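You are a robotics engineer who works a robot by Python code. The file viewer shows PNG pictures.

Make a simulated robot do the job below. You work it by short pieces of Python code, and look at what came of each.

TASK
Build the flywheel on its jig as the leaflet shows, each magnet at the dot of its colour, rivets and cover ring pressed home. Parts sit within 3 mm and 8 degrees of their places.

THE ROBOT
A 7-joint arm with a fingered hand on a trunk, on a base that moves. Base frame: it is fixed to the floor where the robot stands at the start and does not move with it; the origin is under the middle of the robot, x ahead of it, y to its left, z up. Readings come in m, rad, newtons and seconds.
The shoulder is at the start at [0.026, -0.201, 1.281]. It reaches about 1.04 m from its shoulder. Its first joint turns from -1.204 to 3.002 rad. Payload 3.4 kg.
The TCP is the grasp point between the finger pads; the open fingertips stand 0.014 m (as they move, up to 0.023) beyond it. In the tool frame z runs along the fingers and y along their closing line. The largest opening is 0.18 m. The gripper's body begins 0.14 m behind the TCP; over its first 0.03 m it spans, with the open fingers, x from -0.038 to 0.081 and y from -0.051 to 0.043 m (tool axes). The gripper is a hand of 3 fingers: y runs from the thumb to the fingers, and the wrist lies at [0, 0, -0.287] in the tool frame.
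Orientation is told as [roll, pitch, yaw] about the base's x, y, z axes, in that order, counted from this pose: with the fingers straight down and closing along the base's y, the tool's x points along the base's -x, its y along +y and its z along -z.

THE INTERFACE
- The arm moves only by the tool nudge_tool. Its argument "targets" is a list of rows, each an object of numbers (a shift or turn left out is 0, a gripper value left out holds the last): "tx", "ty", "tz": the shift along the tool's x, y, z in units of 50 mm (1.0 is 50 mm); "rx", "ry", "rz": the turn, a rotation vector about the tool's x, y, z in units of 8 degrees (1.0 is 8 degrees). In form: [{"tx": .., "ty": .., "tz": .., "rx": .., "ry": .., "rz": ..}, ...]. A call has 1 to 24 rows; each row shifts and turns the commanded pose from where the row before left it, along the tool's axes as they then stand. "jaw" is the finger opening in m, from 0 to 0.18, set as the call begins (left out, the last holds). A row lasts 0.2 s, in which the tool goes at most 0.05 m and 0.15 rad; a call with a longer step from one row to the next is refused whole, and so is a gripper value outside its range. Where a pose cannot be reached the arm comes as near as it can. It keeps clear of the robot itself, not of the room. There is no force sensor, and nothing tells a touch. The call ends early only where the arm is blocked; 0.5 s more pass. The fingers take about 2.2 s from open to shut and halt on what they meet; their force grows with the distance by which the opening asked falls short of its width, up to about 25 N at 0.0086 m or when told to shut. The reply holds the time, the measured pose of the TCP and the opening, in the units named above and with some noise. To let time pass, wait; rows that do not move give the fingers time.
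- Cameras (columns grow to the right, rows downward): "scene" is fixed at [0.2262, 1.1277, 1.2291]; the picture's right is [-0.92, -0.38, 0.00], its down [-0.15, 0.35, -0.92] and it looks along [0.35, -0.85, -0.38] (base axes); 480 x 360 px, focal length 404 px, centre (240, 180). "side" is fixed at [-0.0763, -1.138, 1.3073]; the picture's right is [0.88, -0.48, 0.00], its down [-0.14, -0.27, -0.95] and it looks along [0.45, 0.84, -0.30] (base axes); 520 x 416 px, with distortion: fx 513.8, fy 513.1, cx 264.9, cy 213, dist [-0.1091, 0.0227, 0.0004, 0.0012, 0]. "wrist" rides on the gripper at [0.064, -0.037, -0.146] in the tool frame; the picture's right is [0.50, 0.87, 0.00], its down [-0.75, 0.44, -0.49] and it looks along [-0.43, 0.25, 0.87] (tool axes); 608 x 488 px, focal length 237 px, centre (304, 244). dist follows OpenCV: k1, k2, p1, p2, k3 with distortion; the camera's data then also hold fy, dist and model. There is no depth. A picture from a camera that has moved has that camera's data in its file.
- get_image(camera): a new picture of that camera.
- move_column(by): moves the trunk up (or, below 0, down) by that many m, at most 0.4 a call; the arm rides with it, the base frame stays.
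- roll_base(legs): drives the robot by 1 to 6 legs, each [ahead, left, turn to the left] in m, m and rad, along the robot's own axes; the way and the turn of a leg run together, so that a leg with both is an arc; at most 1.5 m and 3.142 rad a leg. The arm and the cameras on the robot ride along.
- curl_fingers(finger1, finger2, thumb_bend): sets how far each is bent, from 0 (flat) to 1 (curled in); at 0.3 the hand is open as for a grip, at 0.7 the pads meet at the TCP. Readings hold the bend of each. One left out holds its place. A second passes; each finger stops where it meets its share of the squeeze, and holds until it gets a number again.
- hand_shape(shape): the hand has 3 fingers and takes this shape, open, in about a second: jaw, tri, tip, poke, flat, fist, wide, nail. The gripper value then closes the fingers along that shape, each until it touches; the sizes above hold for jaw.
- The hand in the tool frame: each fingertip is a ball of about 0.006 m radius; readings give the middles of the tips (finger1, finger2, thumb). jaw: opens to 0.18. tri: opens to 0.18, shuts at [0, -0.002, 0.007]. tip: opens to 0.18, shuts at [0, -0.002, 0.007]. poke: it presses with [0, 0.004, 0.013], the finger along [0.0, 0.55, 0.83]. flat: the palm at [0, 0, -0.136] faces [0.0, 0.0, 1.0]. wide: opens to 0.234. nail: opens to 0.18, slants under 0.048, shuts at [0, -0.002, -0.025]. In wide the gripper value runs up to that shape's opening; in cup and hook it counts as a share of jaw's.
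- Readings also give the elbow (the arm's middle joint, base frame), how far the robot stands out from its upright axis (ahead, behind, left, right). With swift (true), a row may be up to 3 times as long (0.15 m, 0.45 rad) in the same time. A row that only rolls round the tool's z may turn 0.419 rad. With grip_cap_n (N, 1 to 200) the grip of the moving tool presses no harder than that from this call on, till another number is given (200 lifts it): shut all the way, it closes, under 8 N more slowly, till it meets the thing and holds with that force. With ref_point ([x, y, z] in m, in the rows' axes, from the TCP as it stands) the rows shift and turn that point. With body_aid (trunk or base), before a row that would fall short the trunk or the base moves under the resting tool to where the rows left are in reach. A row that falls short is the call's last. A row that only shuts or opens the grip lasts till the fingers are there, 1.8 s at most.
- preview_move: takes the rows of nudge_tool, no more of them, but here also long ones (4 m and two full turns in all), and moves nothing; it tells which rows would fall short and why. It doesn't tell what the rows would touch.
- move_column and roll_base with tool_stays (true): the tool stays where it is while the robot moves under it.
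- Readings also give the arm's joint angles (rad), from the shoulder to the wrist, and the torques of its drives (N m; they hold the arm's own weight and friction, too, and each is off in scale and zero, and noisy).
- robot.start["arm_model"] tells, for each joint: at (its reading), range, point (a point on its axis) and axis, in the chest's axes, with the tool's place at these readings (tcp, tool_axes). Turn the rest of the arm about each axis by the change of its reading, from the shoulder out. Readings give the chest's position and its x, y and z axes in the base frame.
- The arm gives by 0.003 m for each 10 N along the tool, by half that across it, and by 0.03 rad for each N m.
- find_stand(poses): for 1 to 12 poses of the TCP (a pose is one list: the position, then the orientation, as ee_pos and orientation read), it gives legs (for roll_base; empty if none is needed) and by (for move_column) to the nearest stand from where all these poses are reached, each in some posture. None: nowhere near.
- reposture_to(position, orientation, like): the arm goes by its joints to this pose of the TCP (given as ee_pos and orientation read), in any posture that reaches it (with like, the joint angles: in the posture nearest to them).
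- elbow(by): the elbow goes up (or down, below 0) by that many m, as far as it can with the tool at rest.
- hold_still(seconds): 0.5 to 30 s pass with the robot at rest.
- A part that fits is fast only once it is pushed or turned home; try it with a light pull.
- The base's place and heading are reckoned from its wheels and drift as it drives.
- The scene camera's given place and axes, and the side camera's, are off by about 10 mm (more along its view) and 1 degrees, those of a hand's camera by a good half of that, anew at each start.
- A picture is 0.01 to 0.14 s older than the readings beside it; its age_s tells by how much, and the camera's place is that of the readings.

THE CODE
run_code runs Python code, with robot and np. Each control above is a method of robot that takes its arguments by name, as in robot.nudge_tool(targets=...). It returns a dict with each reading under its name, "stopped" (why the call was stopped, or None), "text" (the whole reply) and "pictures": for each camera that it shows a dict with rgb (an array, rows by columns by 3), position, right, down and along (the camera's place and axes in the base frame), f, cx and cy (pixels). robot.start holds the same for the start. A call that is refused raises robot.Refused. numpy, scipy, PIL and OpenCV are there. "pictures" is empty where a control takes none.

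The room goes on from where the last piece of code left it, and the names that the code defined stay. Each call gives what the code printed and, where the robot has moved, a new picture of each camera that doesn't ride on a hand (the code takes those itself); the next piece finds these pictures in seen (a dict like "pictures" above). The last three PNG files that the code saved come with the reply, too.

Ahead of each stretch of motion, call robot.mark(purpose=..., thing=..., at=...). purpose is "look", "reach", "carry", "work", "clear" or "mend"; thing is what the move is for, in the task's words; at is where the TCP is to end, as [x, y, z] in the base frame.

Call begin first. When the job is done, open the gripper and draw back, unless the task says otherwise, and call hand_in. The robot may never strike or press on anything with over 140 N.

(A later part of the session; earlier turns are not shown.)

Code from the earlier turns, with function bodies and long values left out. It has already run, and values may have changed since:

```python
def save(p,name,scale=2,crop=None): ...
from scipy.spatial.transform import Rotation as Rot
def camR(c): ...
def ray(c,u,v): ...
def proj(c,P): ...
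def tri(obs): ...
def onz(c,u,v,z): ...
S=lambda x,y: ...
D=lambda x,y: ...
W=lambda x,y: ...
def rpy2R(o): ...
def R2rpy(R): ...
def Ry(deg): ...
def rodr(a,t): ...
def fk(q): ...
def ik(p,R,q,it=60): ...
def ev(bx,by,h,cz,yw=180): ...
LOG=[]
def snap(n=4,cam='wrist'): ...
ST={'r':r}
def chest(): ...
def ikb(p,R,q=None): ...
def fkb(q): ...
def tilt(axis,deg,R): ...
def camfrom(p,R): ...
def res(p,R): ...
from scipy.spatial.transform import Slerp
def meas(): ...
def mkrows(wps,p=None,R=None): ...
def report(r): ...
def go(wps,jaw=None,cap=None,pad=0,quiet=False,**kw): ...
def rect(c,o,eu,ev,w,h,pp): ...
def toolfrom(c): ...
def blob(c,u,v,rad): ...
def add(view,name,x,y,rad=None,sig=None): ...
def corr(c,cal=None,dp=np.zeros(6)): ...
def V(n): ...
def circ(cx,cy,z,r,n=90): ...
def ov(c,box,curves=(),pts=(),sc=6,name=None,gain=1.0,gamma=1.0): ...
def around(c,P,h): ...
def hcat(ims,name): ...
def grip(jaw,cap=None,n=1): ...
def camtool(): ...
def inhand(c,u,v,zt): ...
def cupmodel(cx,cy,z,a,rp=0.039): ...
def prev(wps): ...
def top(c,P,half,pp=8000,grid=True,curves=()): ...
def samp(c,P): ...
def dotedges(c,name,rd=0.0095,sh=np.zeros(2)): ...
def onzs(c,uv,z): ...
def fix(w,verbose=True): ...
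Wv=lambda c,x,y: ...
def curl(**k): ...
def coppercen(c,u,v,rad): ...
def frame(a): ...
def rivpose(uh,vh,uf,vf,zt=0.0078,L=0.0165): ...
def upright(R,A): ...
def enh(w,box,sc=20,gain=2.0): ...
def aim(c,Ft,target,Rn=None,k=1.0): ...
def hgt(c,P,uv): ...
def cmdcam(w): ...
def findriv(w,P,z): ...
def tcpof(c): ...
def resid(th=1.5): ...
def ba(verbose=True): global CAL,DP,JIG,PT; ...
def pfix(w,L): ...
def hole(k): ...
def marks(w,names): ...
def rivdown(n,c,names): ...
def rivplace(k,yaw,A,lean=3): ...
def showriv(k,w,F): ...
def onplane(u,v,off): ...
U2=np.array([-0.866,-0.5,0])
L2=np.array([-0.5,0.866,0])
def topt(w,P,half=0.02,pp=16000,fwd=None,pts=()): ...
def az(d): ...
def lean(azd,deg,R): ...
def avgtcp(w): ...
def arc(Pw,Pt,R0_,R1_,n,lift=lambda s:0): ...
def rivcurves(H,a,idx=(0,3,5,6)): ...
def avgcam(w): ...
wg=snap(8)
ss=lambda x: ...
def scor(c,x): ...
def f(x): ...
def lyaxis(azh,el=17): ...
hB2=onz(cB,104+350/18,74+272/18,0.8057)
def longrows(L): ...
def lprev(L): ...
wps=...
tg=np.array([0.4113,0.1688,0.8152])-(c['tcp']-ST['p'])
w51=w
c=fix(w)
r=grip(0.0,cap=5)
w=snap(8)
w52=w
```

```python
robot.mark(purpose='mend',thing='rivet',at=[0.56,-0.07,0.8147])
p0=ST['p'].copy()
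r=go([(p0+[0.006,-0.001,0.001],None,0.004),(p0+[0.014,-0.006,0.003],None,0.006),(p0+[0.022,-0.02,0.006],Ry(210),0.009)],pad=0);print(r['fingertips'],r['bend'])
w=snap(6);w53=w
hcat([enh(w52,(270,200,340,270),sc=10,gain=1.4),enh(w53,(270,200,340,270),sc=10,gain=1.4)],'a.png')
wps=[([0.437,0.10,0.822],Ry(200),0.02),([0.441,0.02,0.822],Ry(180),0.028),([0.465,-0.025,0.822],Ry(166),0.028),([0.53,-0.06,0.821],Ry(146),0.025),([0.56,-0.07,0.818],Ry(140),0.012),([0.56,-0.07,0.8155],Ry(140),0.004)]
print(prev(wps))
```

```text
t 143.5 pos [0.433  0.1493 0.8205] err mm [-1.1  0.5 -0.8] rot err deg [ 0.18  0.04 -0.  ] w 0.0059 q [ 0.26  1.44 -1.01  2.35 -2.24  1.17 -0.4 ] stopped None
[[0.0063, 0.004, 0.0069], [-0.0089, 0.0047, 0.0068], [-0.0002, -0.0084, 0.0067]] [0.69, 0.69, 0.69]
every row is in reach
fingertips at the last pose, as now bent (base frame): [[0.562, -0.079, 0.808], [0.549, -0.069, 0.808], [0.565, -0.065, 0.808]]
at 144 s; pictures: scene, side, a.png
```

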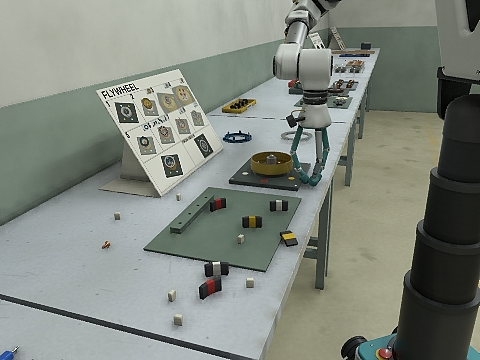

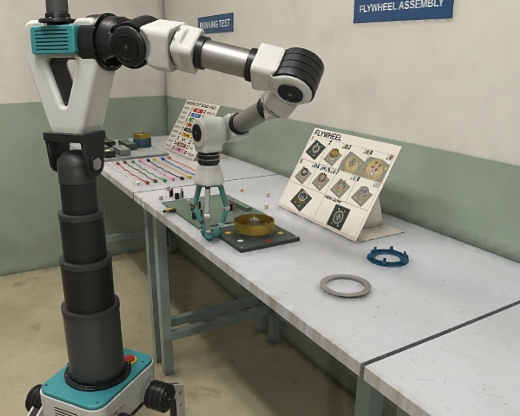

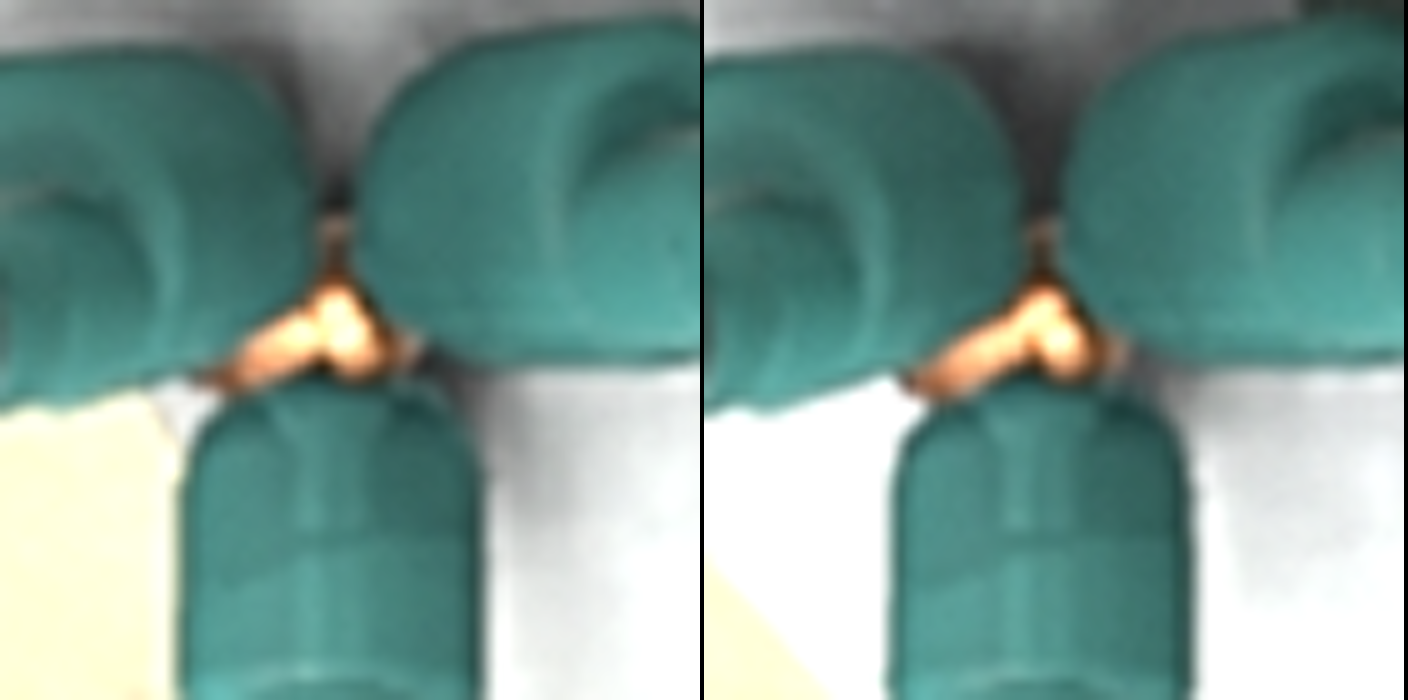

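```python
r=go(wps,pad=1);print(r['fingertips'],r['bend'])
w=snap(6);w54=w;c=fix(w);c54=c;print(avgtcp(w))
hcat([enh(w53,(270,200,340,270),sc=10,gain=1.4),enh(w54,(270,200,340,270),sc=10,gain=1.4)],'a.png');save(w,'b.png')
```

```text
t 147.0 pos [ 0.5623 -0.0732  0.8151] err mm [ 2.3 -3.2 -0.4] rot err deg [0.32 0.11 0.26] w 0.0059 q [ 0.06  1.91 -1.26  1.89 -1.48  0.35 -0.18] stopped None
[[0.0063, 0.004, 0.0069], [-0.0084, 0.0054, 0.0072], [-0.0002, -0.0084, 0.0067]] [0.69, 0.69, 0.69]
fix {'dYf': 48} dp [ 0.8 -0.   0.2  0.1 -0.8 -0.7] rd 0.0088 rms 0.24 tcp [ 0.5619 -0.0716  0.8143]
[ 0.5616 -0.0724  0.8146]
at 147 s; pictures: scene, side, a.png, b.png
```

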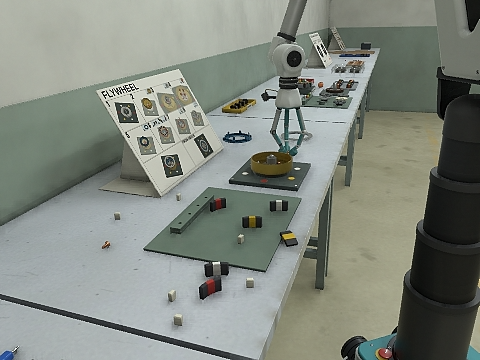

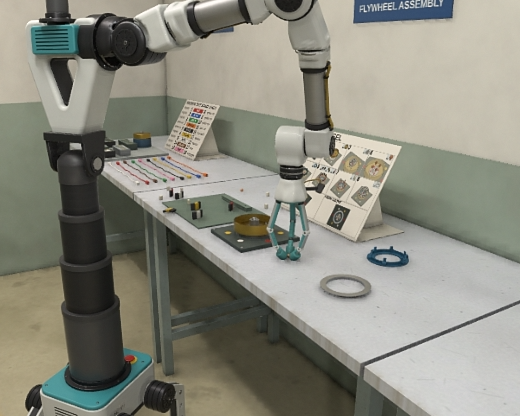

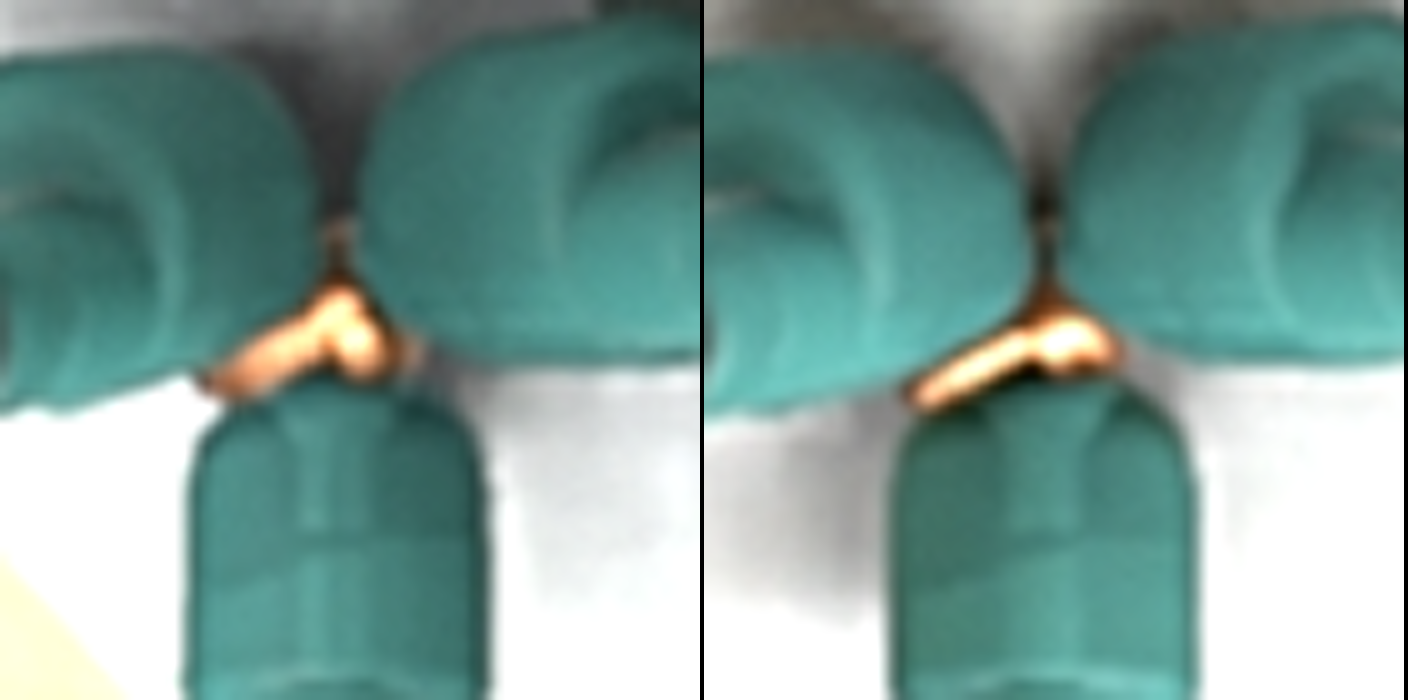

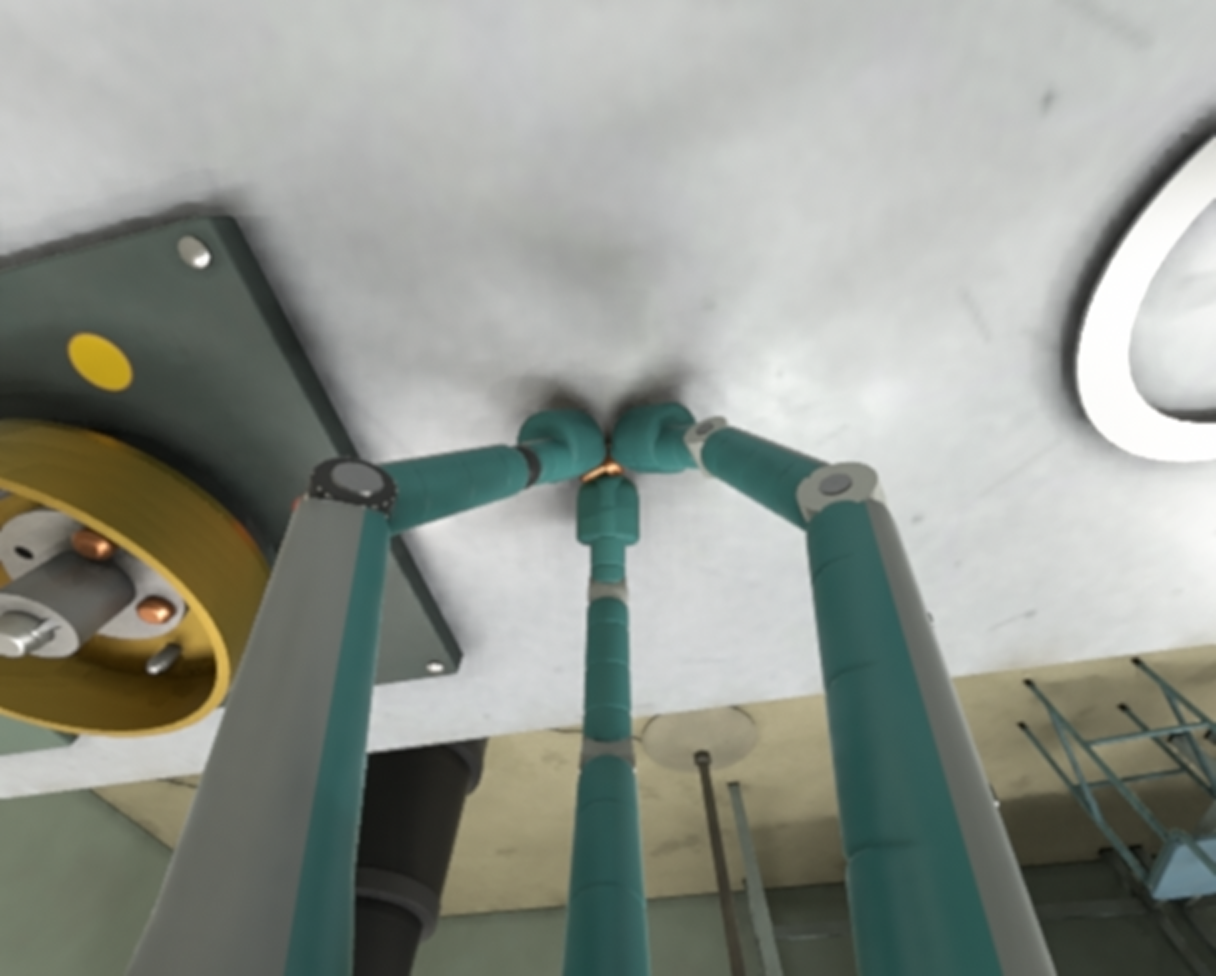

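```python
r=grip(0.022,cap=10)
w=snap(8);w55=w;c=fix(w);c55=c
hcat([enh(w,(270,200,340,270),sc=10,gain=1.4),top(c,[0.562,-0.072,0.8057],0.025,pp=14000)],'a.png')
Dp=np.array([0.562,-0.072])
for a2 in (280,290,300):
    Rs=lean(a2,56,Ry(a2+30))
    L=[([*Dp,0.845],Ry(120)),([*Dp,0.85],Ry(60)),([*Dp,0.85],lean(a2,20,Ry(0))),([*Dp,0.835],Rs),([*Dp,0.816],Rs),([*Dp,0.86],Rs),([0.57,0.128,0.89],lean(227,14,Ry(77))),([0.566,0.123,0.845],lean(227,14,Ry(77)))]
    print(a2,lprev(L))
```

```text
t 148.9 pos [ 0.5595 -0.0727  0.8161] err mm [-0.5 -2.7  0.6] rot err deg [0.32 0.11 0.26] w 0.0224 q [ 0.06  1.91 -1.26  1.9  -1.48  0.35 -0.17] stopped None
tips [[0.015, 0.0085, 0.0086], [-0.015, 0.0089, 0.0073], [-0.0001, -0.0169, 0.0074]] [0.65, 0.65, 0.65]
fix {'dYf': 48} dp [ 0.9 -0.4 -0.2 -0.5 -0.9 -0.7] rd 0.0089 rms 0.22 tcp [ 0.5608 -0.0724  0.8148]
280 every row is in reach

290 every row is in reach

300 every row is in reach
at 149 s; pictures: scene, side, a.png
```

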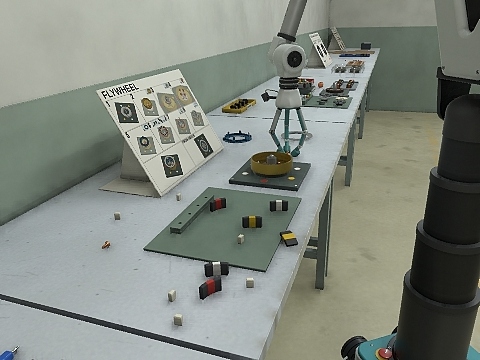

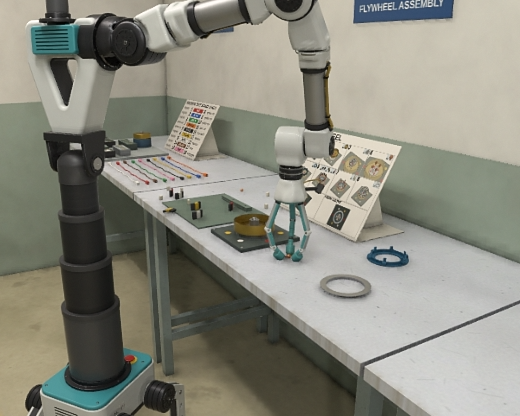

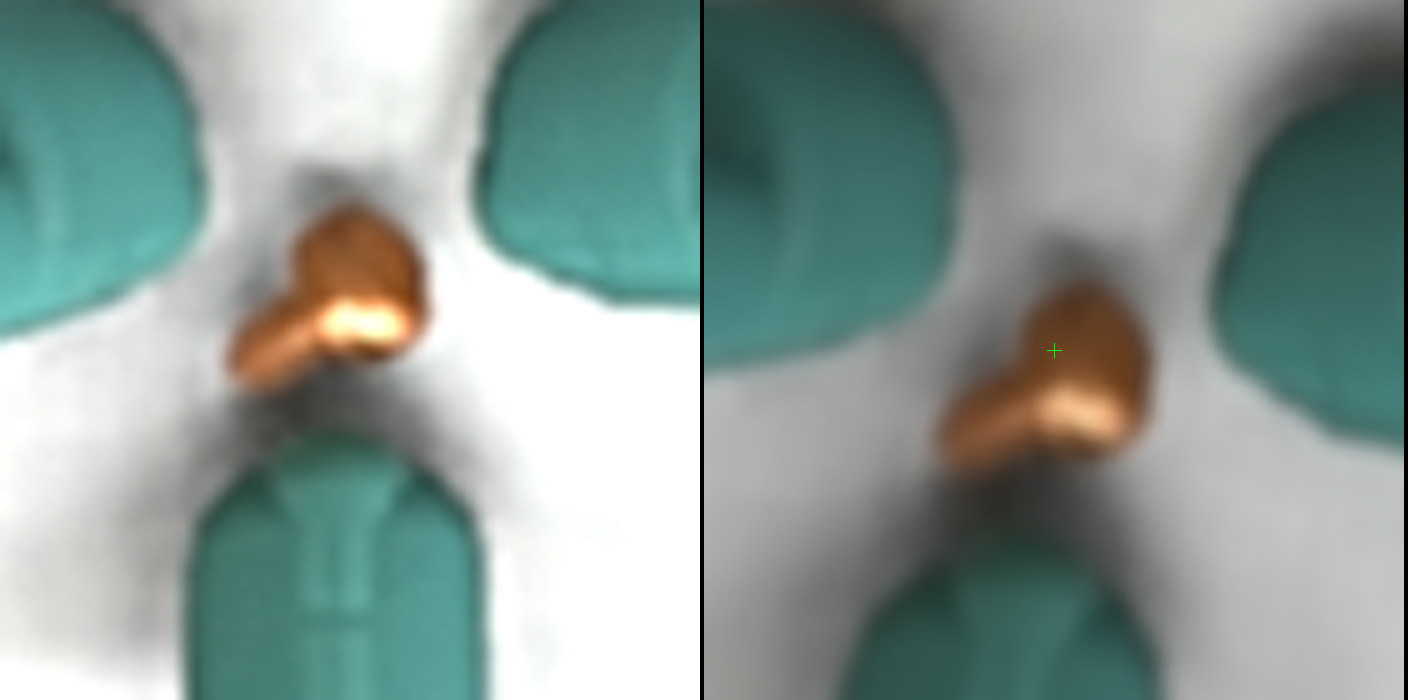

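```python
hB=onz(c55,270+36.0,200+28.3,0.8057);print(hB)
hcat([ov(c55,(285,210,325,250),rivcurves(hB,lyaxis(a)),sc=12,gain=1.3) for a in (295,305,315)],'a.png')
for a2 in (305,):
    Rs=lean(a2,56,Ry(a2+30))
    L=[([*Dp,0.845],Ry(120)),([*Dp,0.85],Ry(60)),([*Dp,0.85],lean(a2,20,Ry(0))),([*Dp,0.835],Rs),([*Dp,0.816],Rs),([*Dp,0.86],Rs),([0.57,0.128,0.89],lean(227,14,Ry(77))),([0.566,0.123,0.845],lean(227,14,Ry(77)))]
    print(a2,lprev(L))
    q=np.array(ST['r']['joint angles'])
    for p,R in L:
        q,e,m=ikb(p,R,q);print(q.round(2),round(e,4),fkb(q)[2][3].round(3))
```

```text
[ 0.5608 -0.0742  0.8057]
305 every row is in reach

[ 0.05  1.98 -1.25  1.93 -1.36  0.35  0.08] 0.0 [ 0.477 -0.172  1.464]
[-0.05  2.01 -1.2   1.94 -1.28  0.29  1.07] 0.0 [ 0.486 -0.16   1.475]
[ 0.13  1.94 -1.48  1.76 -0.31  0.55  1.06] 0.0 [ 0.469 -0.186  1.447]
[-0.07  1.49 -1.33  0.99 -0.04  1.48  1.23] 0.0 [ 0.486 -0.185  1.278]
[-0.08  1.43 -1.29  0.91 -0.07  1.49  1.23] 0.0 [ 0.482 -0.183  1.254]
[-0.13  1.57 -1.29  1.07 -0.02  1.46  1.22] 0.0 [ 0.489 -0.187  1.306]
[-0.62  2.25 -0.71  2.34 -0.4  -0.34  0.23] 0.0 [ 0.556 -0.038  1.509]
[-0.6   1.98 -0.69  2.34 -0.02 -0.47 -0.32] 0.0 [ 0.545 -0.111  1.436]
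at 149 s; pictures: scene, side, a.png
```

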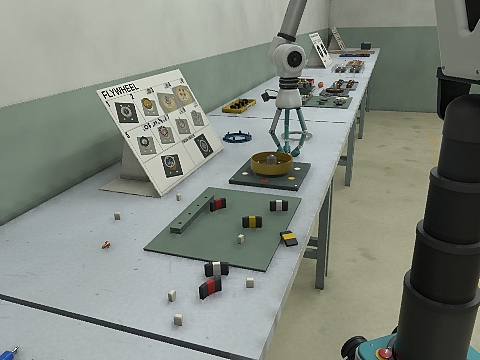

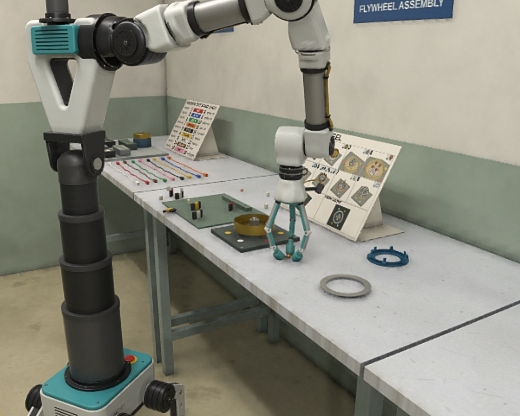

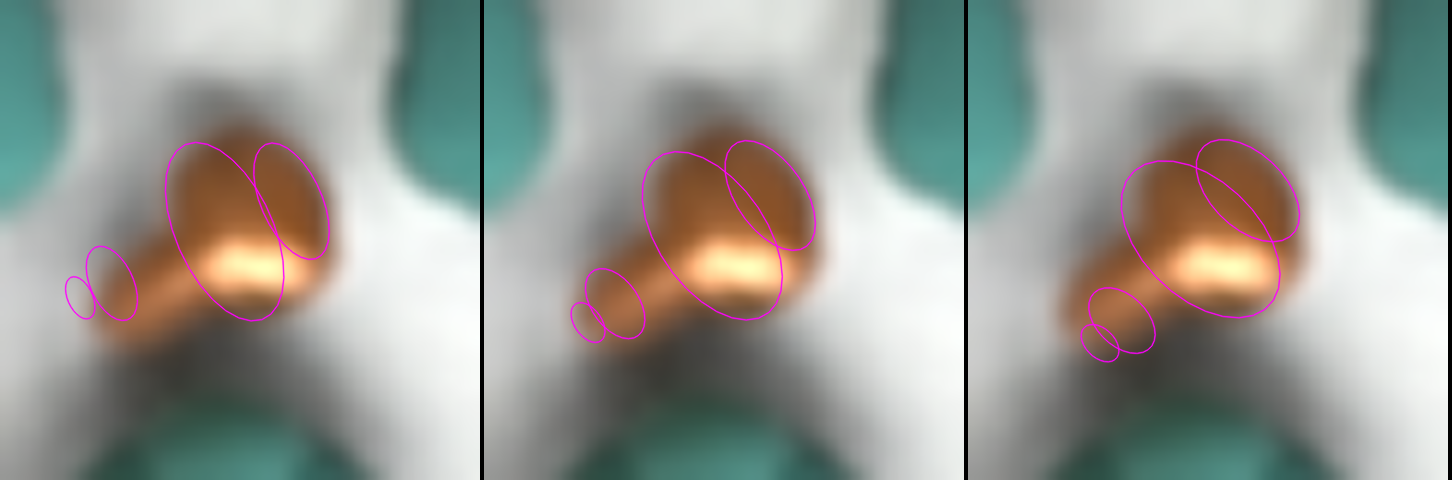

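```python
hB=np.array([0.561,-0.0745,0.8057]);a2=308;Rs=lean(a2,56,Ry(a2+30))
PM=U2*0.0064+np.array([0,0,0.007])
robot.mark(purpose='mend',thing='rivet',at=[float(x) for x in hB-Rs@PM])
r=go([([0.5605,-0.0715,0.826],Ry(140),0.006),([0.561,-0.072,0.848],Ry(108),0.02)],quiet=True)
r=curl(finger1=0.02,finger2=0.655,thumb_bend=0.655)
ph=hB+[0,0,0.011]+az(a2)*0.002-Rs@PM
n=19;wps=[]
for i in range(1,n+1):
    s_=i/n;R=lean(a2,56*ss((s_-0.15)/0.85),Ry(108+(-22-108)*min(1,s_/0.88)))
    p=ST['p']+(ph-ST['p'])*ss((s_-0.45)/0.55);wps.append((p,R,0.05))
print(len(mkrows(wps)[0]),prev(wps))
```

```text
t 151.8 pos [ 0.5606 -0.0739  0.8485] err mm [-0.4 -1.9  0.5] rot err deg [0.2  0.13 0.06] w 0.0495 q [ 0.01  2.   -1.24  1.95 -1.35  0.32  0.29] stopped None
tips [[0.0453, 0.027, 0.0107], [-0.015, 0.0089, 0.0073], [-0.0003, -0.0187, 0.0072]] [0.49, 0.65, 0.64]
29 every row is in reach
fingertips at the last pose, as now bent (base frame): [[0.526, -0.05, 0.864], [0.574, -0.065, 0.825], [0.554, -0.088, 0.819]]
at 152 s; pictures: scene, side
```

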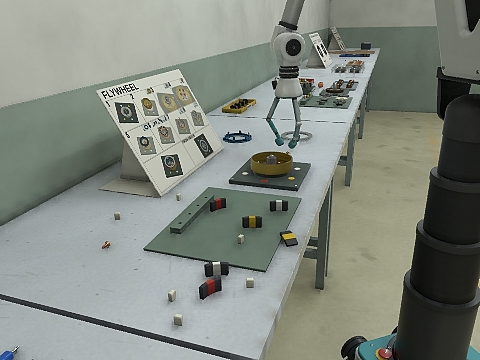

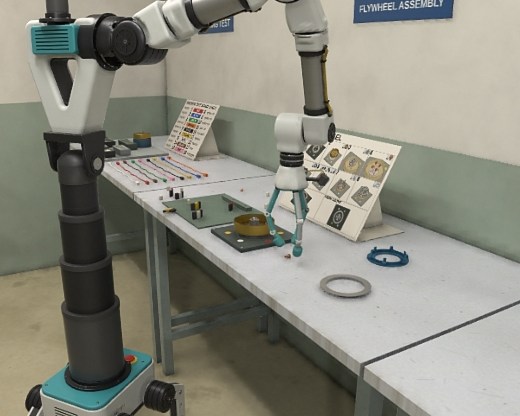

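```python
sl=Slerp([0,1],Rot.from_matrix([ST['R'],Rs]))
n=18;wps=[(ST['p']+(ph-ST['p'])*ss((i/n-0.45)/0.55),sl(i/n).as_matrix(),0.05) for i in range(1,n+1)]
tp=np.array([[0.118,0.068,-0.0126],[0.083,0.048,0.007],[-0.015,0.009,0.007],[0,-0.018,0.007]])
print(np.degrees(Rot.from_matrix(Rs@ST['R'].T).as_rotvec()),min((p+R@t)[2] for p,R,_ in wps for t in tp),len(mkrows(wps)[0]))
pv=prev(wps);print(pv)
if pv.startswith('every'):
    r=go(wps,pad=1);print(r['fingertips'],r['bend'])
    w=snap(8);w56=w;c=fix(w);c56=c;print(avgtcp(w))
    save(w,'b.png')
    hcat([ov(c,(260,190,340,270),rivcurves(hB,lyaxis(308)),sc=10,gain=1.2)],'a.png')
```

```text
[ -15.5014   67.1438 -117.4581] 0.81425951460183 18
every row is in reach
fingertips at the last pose, as now bent (base frame): [[0.54, -0.048, 0.863], [0.575, -0.069, 0.814], [0.551, -0.088, 0.814]]
t 156.9 pos [ 0.5622 -0.0779  0.8254] err mm [-1.4 -0.1 -0.5] rot err deg [-0.01 -0.11 -0.16] w 0.1317 q [-0.2   1.46 -1.14  0.94 -0.14  1.5   1.23] stopped None
[[0.1168, 0.0678, -0.0139], [-0.015, 0.0089, 0.0073], [-0.0003, -0.0187, 0.0072]] [0.02, 0.65, 0.64]
fix {'dR0': 48, 'dYf': 30, 'dWf': 23, 'dWn': 48} dp [ 0.2 -0.6  1.  -0.6  1.9  0.2] rd 0.0091 rms 0.37 tcp [ 0.5631 -0.0779  0.8258]
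[ 0.5627 -0.0776  0.8251]
at 157 s; pictures: scene, side, b.png, a.png
```

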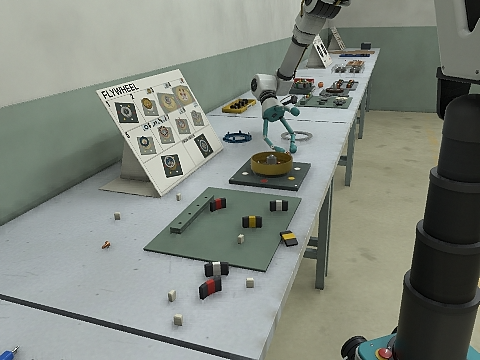

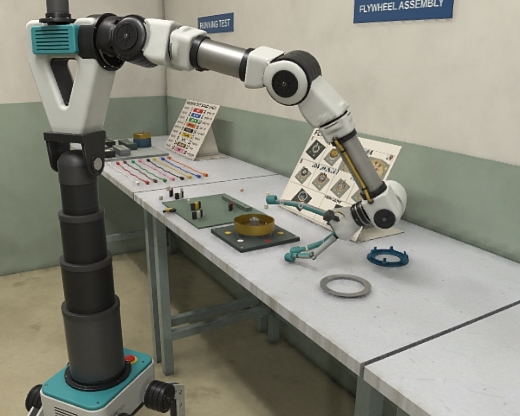

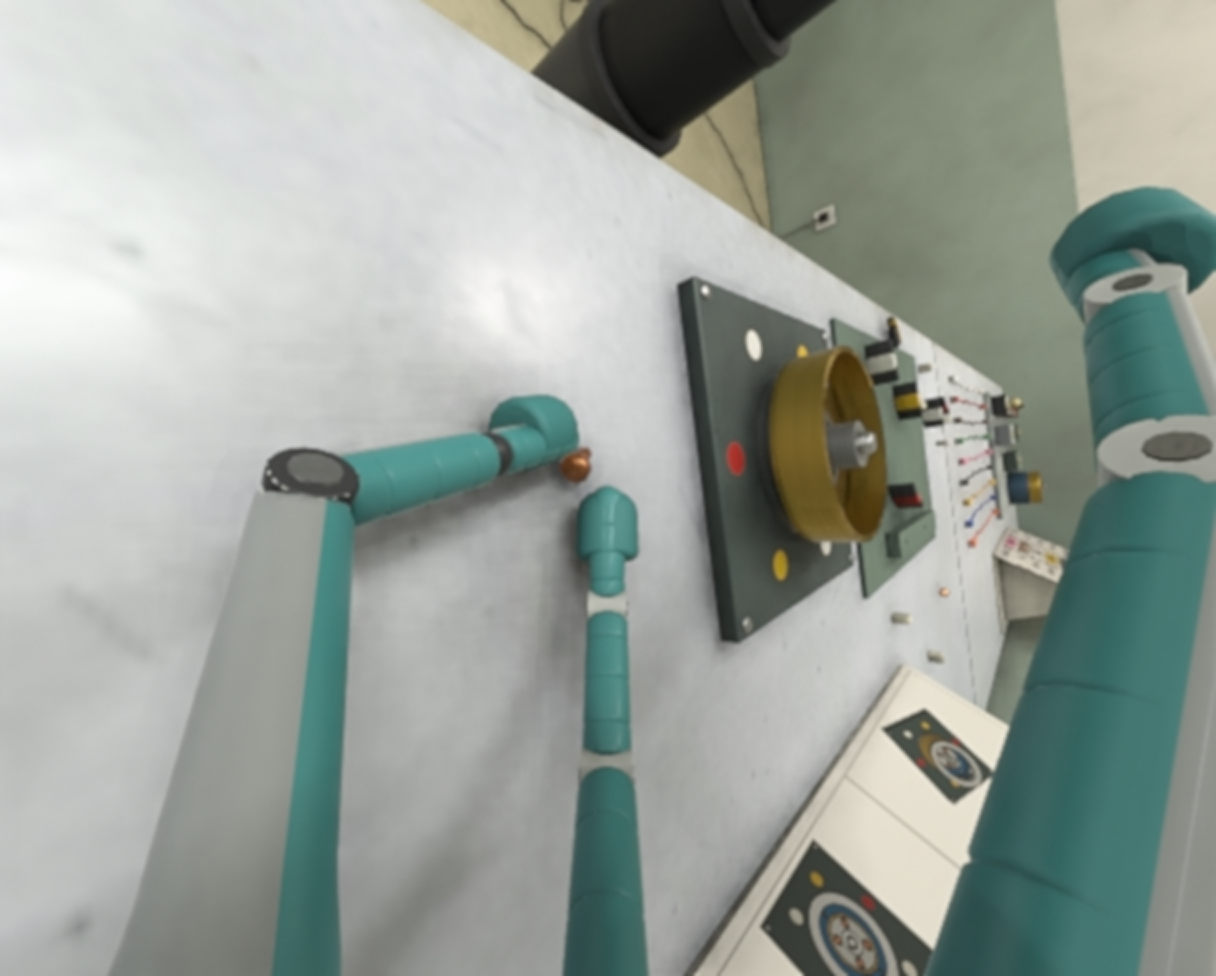

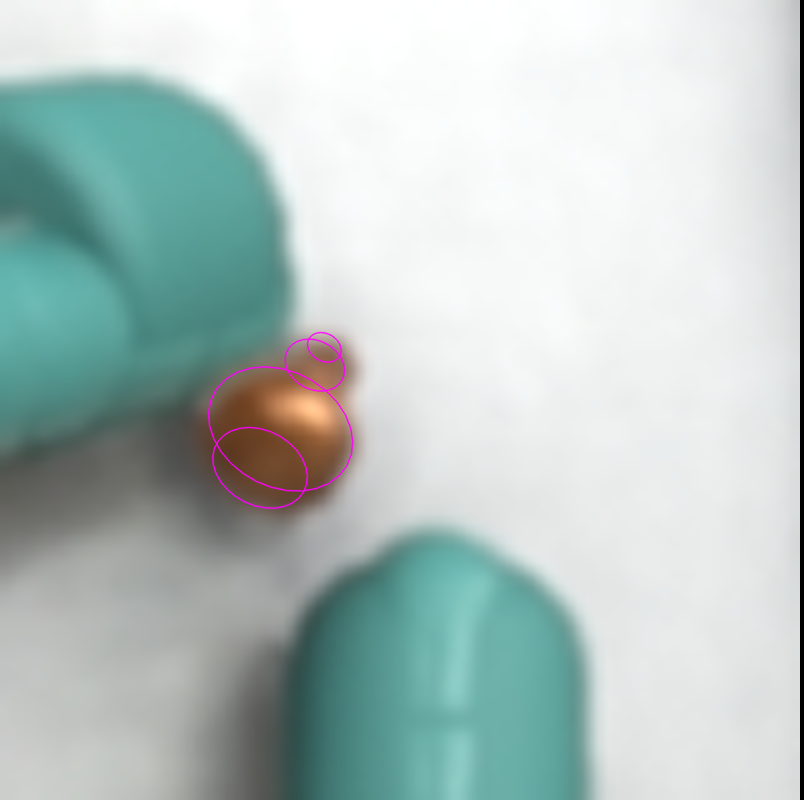

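```python
ct=dict(camtool(),rgb=w56['rgb'])
def sph(c,P,r,n=40):
    d=P-c['position'];d/=np.linalg.norm(d);a,e1,e2=frame(d);t=np.linspace(0,2*np.pi,n)[:,None];return P+r*(np.cos(t)*e1+np.sin(t)*e2)
tp=np.array(ST['r']['fingertips'])
ims=[ov(ct,(268,198,328,268),[sph(ct,t,0.006) for t in tp[1:]],sc=11,gain=1.2)]
ctg=dict(camtool(),rgb=wg['rgb'])
ims.append(ov(ctg,(268,198,328,268),[sph(ct,np.array(t),0.006) for t in [[-0.0081,0.0061,0.0072],[-0.0003,-0.0116,0.0071]]],sc=11,gain=1.2))
hcat(ims,'a.png')
print(onz(ct,303.4,250.8,0.0073),onz(ct,305.5,243,0.007))
print(onz(c56,287.9,233.2,0.8057))
```

```text
[-0.0152  0.0088  0.0073] [-0.0085  0.0067  0.007 ]
[ 0.56   -0.0737  0.8057]
at 157 s; pictures: a.png
```

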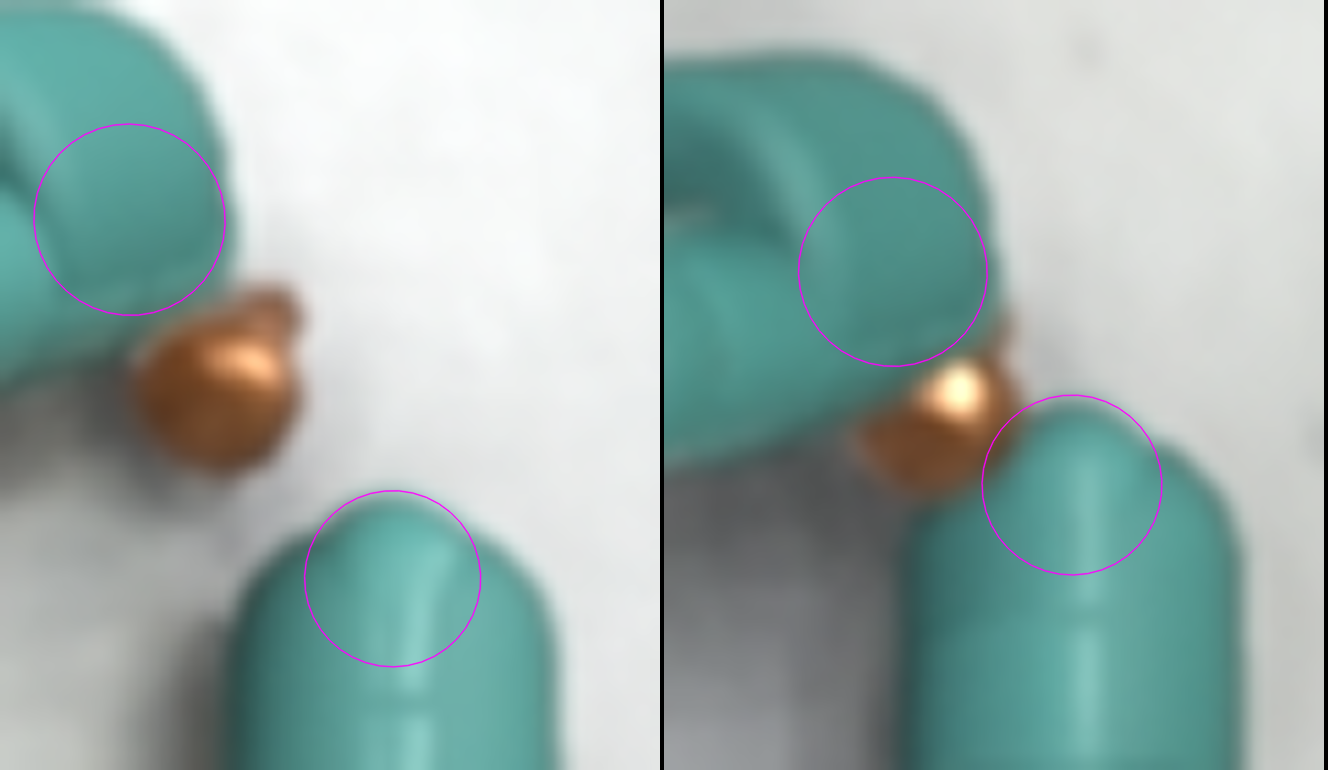

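```python
hB=np.array([0.5605,-0.0741,0.8057])
now=(c56['tcp']+avgtcp(w56))/2
print('head in tool',(Rs.T@(hB-c56['tcp']))@np.array([U2,L2,[0,0,1]]).T*1000)
tg=np.r_[(hB+az(a2)*0.0028)[:2],0.8150]-(now-ST['p']);print(tg)
r=curl(finger2=0.666,thumb_bend=0.673)
r=go([(tg+[0,0,0.004],None,0.004),(tg,None,0.002)],cap=6,pad=1);print(r['fingertips'],r['bend'],r['joint torques'])
w=snap(8);w57=w;c=fix(w);c57=c;print(avgtcp(w))
def pinchview(w,r=None,box=(272,204,322,260),cur=()):
    r=ST['r'] if r is None else r
    ct=dict(camtool(),rgb=w['rgb']);tp=np.array(r['fingertips'])
    return ov(ct,box,[sph(ct,t,0.006) for t in tp[1:]]+list(cur),sc=13,gain=1.2)
hcat([pinchview(w),enh(w,(272,204,322,260),sc=13,gain=1.2)],'a.png')
```

```text
head in tool [14.0749  0.3317 15.0156]
[ 0.563  -0.0764  0.8155]
t 157.7 pos [ 0.5623 -0.0778  0.8262] err mm [-1.3  0.   0.3] rot err deg [-0.01 -0.11 -0.16] w 0.1287 q [-0.2   1.46 -1.14  0.94 -0.14  1.5   1.24] stopped None
tips [[0.1168, 0.0678, -0.0139], [-0.0133, 0.0085, 0.0074], [-0.0004, -0.0129, 0.0062]] [0.02, 0.66, 0.67]
t 159.3 pos [ 0.5623 -0.0779  0.8169] err mm [-0.7 -1.5  1.4] rot err deg [ 0.16 -0.07 -0.21] w 0.1294 q [-0.18  1.43 -1.13  0.9  -0.16  1.51  1.24] stopped None
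[[0.1178, 0.0679, -0.0129], [-0.0114, 0.0073, 0.0076], [-0.0004, -0.0129, 0.0062]] [0.02, 0.66, 0.67] [1.01, 21.95, 2.72, -1.93, 0.11, 0.15, -0.01]
fix {'dR0': 48, 'dYf': 29, 'dWf': 22, 'dWn': 48} dp [ 0.2  0.9  0.2 -0.2  2.2 -0.7] rd 0.0091 rms 0.41 tcp [ 0.5626 -0.0772  0.8165]
[ 0.5625 -0.078   0.8166]
at 159 s; pictures: scene, side, a.png
```

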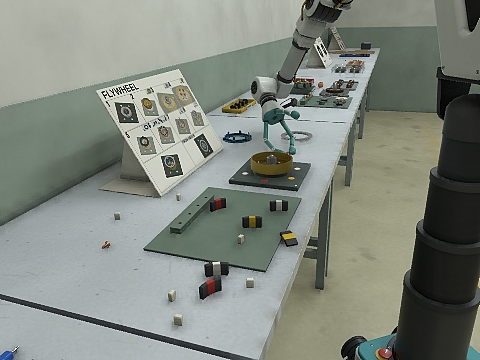

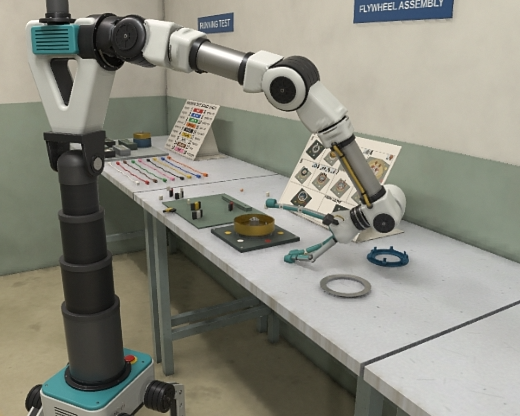

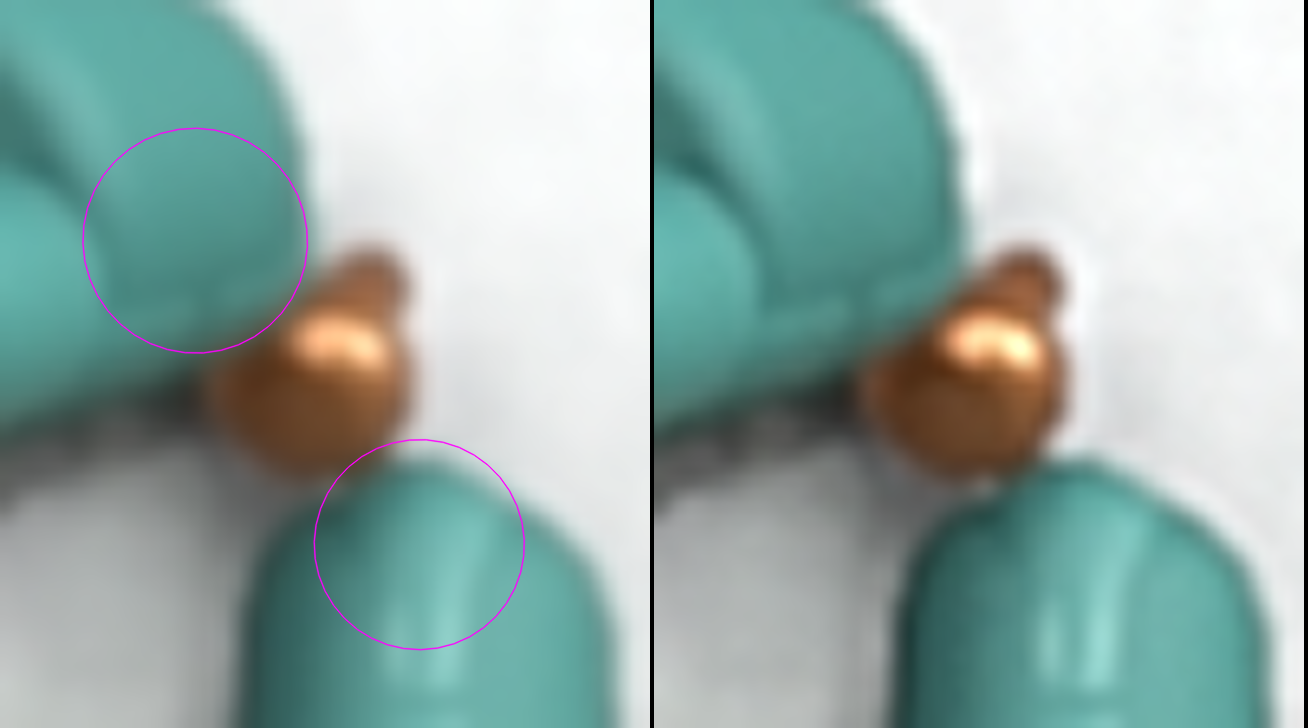

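```python
for l in LOG[-4:]: print(l['clock'],l['ee_pos'],l['orientation'],l['joint torques'],l['fingertips'][1:])
def jac(q=None):
    q=np.array(ST['r']['joint angles']) if q is None else q
    c_,Rc=chest();p,R,ps,ax=fk(q);return Rc@np.cross(ax,p+R@np.array([0,0,0.007])-ps).T
print(jac().round(3))
for t in np.array(ST['r']['fingertips'])[1:]: print(c57['tcp']+c57['Rt']@t)
print(onz(c57,272+312/13,204+390/13,0.8057))
```

```text
151.8 [0.5606, -0.0739, 0.8485] [0.001, -0.004, 1.886] [2.37, 19.57, 3.7, 0.87, 0.25, 0.07, -0.04] [[-0.015, 0.0089, 0.0073], [-0.0003, -0.0187, 0.0072]]
156.9 [0.5622, -0.0779, 0.8254] [0.638, 0.799, -0.109] [0.97, 23.68, 2.95, -1.74, 0.65, 0.68, -0.09] [[-0.015, 0.0089, 0.0073], [-0.0003, -0.0187, 0.0072]]
157.7 [0.5623, -0.0778, 0.8262] [0.638, 0.799, -0.109] [1.15, 23.39, 3.17, -1.84, 0.55, 0.78, -0.06] [[-0.0133, 0.0085, 0.0074], [-0.0004, -0.0129, 0.0062]]
159.3 [0.5623, -0.0779, 0.8169] [0.642, 0.8, -0.107] [1.01, 21.95, 2.72, -1.93, 0.11, 0.15, -0.01] [[-0.0114, 0.0073, 0.0076], [-0.0004, -0.0129, 0.0062]]
[[ 0.403  0.362  0.383 -0.279  0.243 -0.145 -0.   ]
 [ 0.334 -0.337  0.276  0.362  0.157  0.094  0.   ]
 [ 0.129  0.331  0.137  0.046  0.082  0.238  0.   ]]
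[ 0.5704 -0.0675  0.8071]
[ 0.5531 -0.0828  0.8073]
[ 0.5612 -0.0736  0.8057]
at 159 s; pictures: none, as the robot has not moved
```

```python
r=curl(finger2=0.689,thumb_bend=0.695);print(r['joint torques'])
w=snap(8);w58=w;r58=r
r=go([(ST['p']+[0,0,-0.0012],None,0.002)]);print(r['fingertips'],r['bend'],r['joint torques'])
w=snap(8);w59=w;r59=r
hcat([pinchview(w58,r58),pinchview(w59,r59)],'a.png')
```

```text
t 160.5 pos [ 0.5626 -0.0782  0.8165] err mm [-0.4 -1.8  1. ] rot err deg [ 0.11 -0.12 -0.23] w 0.1274 q [-0.19  1.43 -1.13  0.9  -0.16  1.51  1.24] stopped None
tips [[0.1178, 0.0679, -0.0129], [-0.0108, 0.0061, 0.0077], [0.0004, -0.0098, 0.0083]] [0.02, 0.67, 0.69]
[1.09, 22.23, 2.49, -1.91, 0.19, 0.49, 0.01]
t 161.0 pos [ 0.5628 -0.0779  0.8161] err mm [-0.2 -1.5  1.8] rot err deg [ 0.07 -0.12 -0.13] w 0.1275 q [-0.18  1.42 -1.13  0.9  -0.16  1.51  1.24] stopped None
[[0.1178, 0.0679, -0.0129], [-0.0098, 0.0064, 0.0086], [0.0002, -0.0096, 0.0079]] [0.02, 0.67, 0.69] [0.98, 21.88, 2.94, -2.11, 0.16, 0.05, 0.08]
at 161 s; pictures: scene, side, a.png
```

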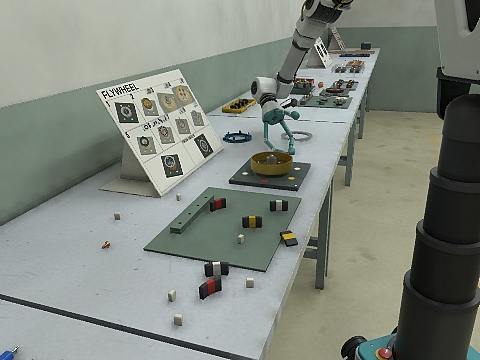

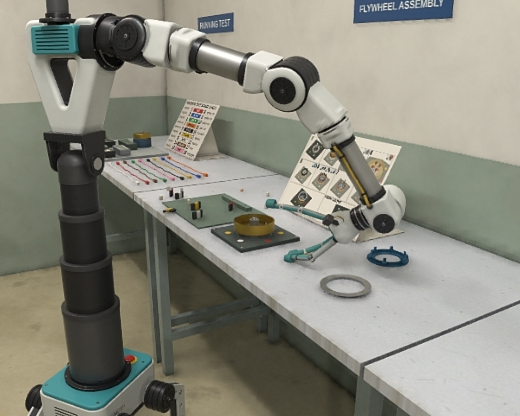

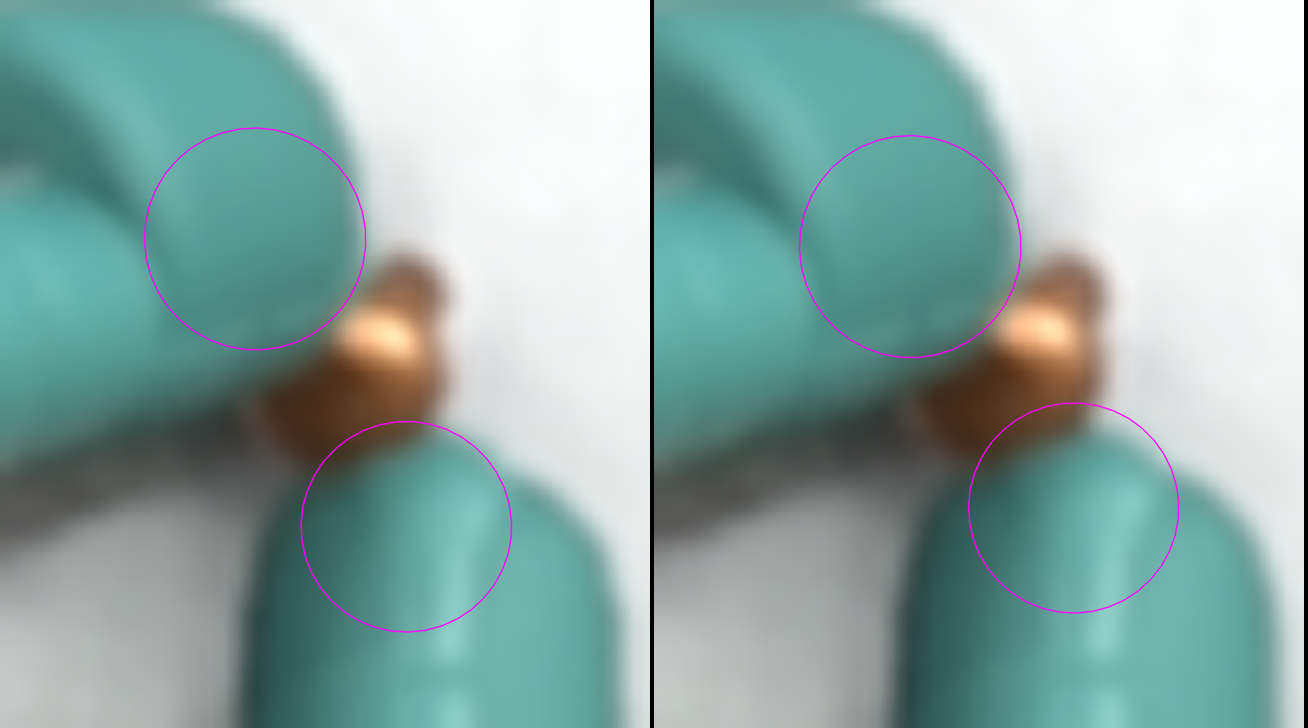

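```python
robot.mark(purpose='carry',thing='rivet',at=[0.566,0.123,0.845])
r=go([(ST['p']+[0,0,0.004],None,0.002),(ST['p']+[0,0,0.014],None,0.005)]);print(r['fingertips'],r['bend'],r['joint torques'])
w=snap(8);w60=w;r60=r
hcat([pinchview(w59,r59),pinchview(w60,r60)],'a.png')
```

```text
t 162.2 pos [ 0.5629 -0.0769  0.8265] err mm [-0.1 -0.5 -1.8] rot err deg [ 0.01  0.06 -0.16] w 0.1267 q [-0.2   1.47 -1.13  0.96 -0.14  1.5   1.24] stopped None
[[0.1178, 0.0679, -0.0129], [-0.0078, 0.0019, 0.006], [0.0001, -0.0083, 0.0072]] [0.02, 0.7, 0.69] [0.97, 23.45, 3.44, -1.76, 0.62, 0.7, 0.01]
at 162 s; pictures: scene, side, a.png
```

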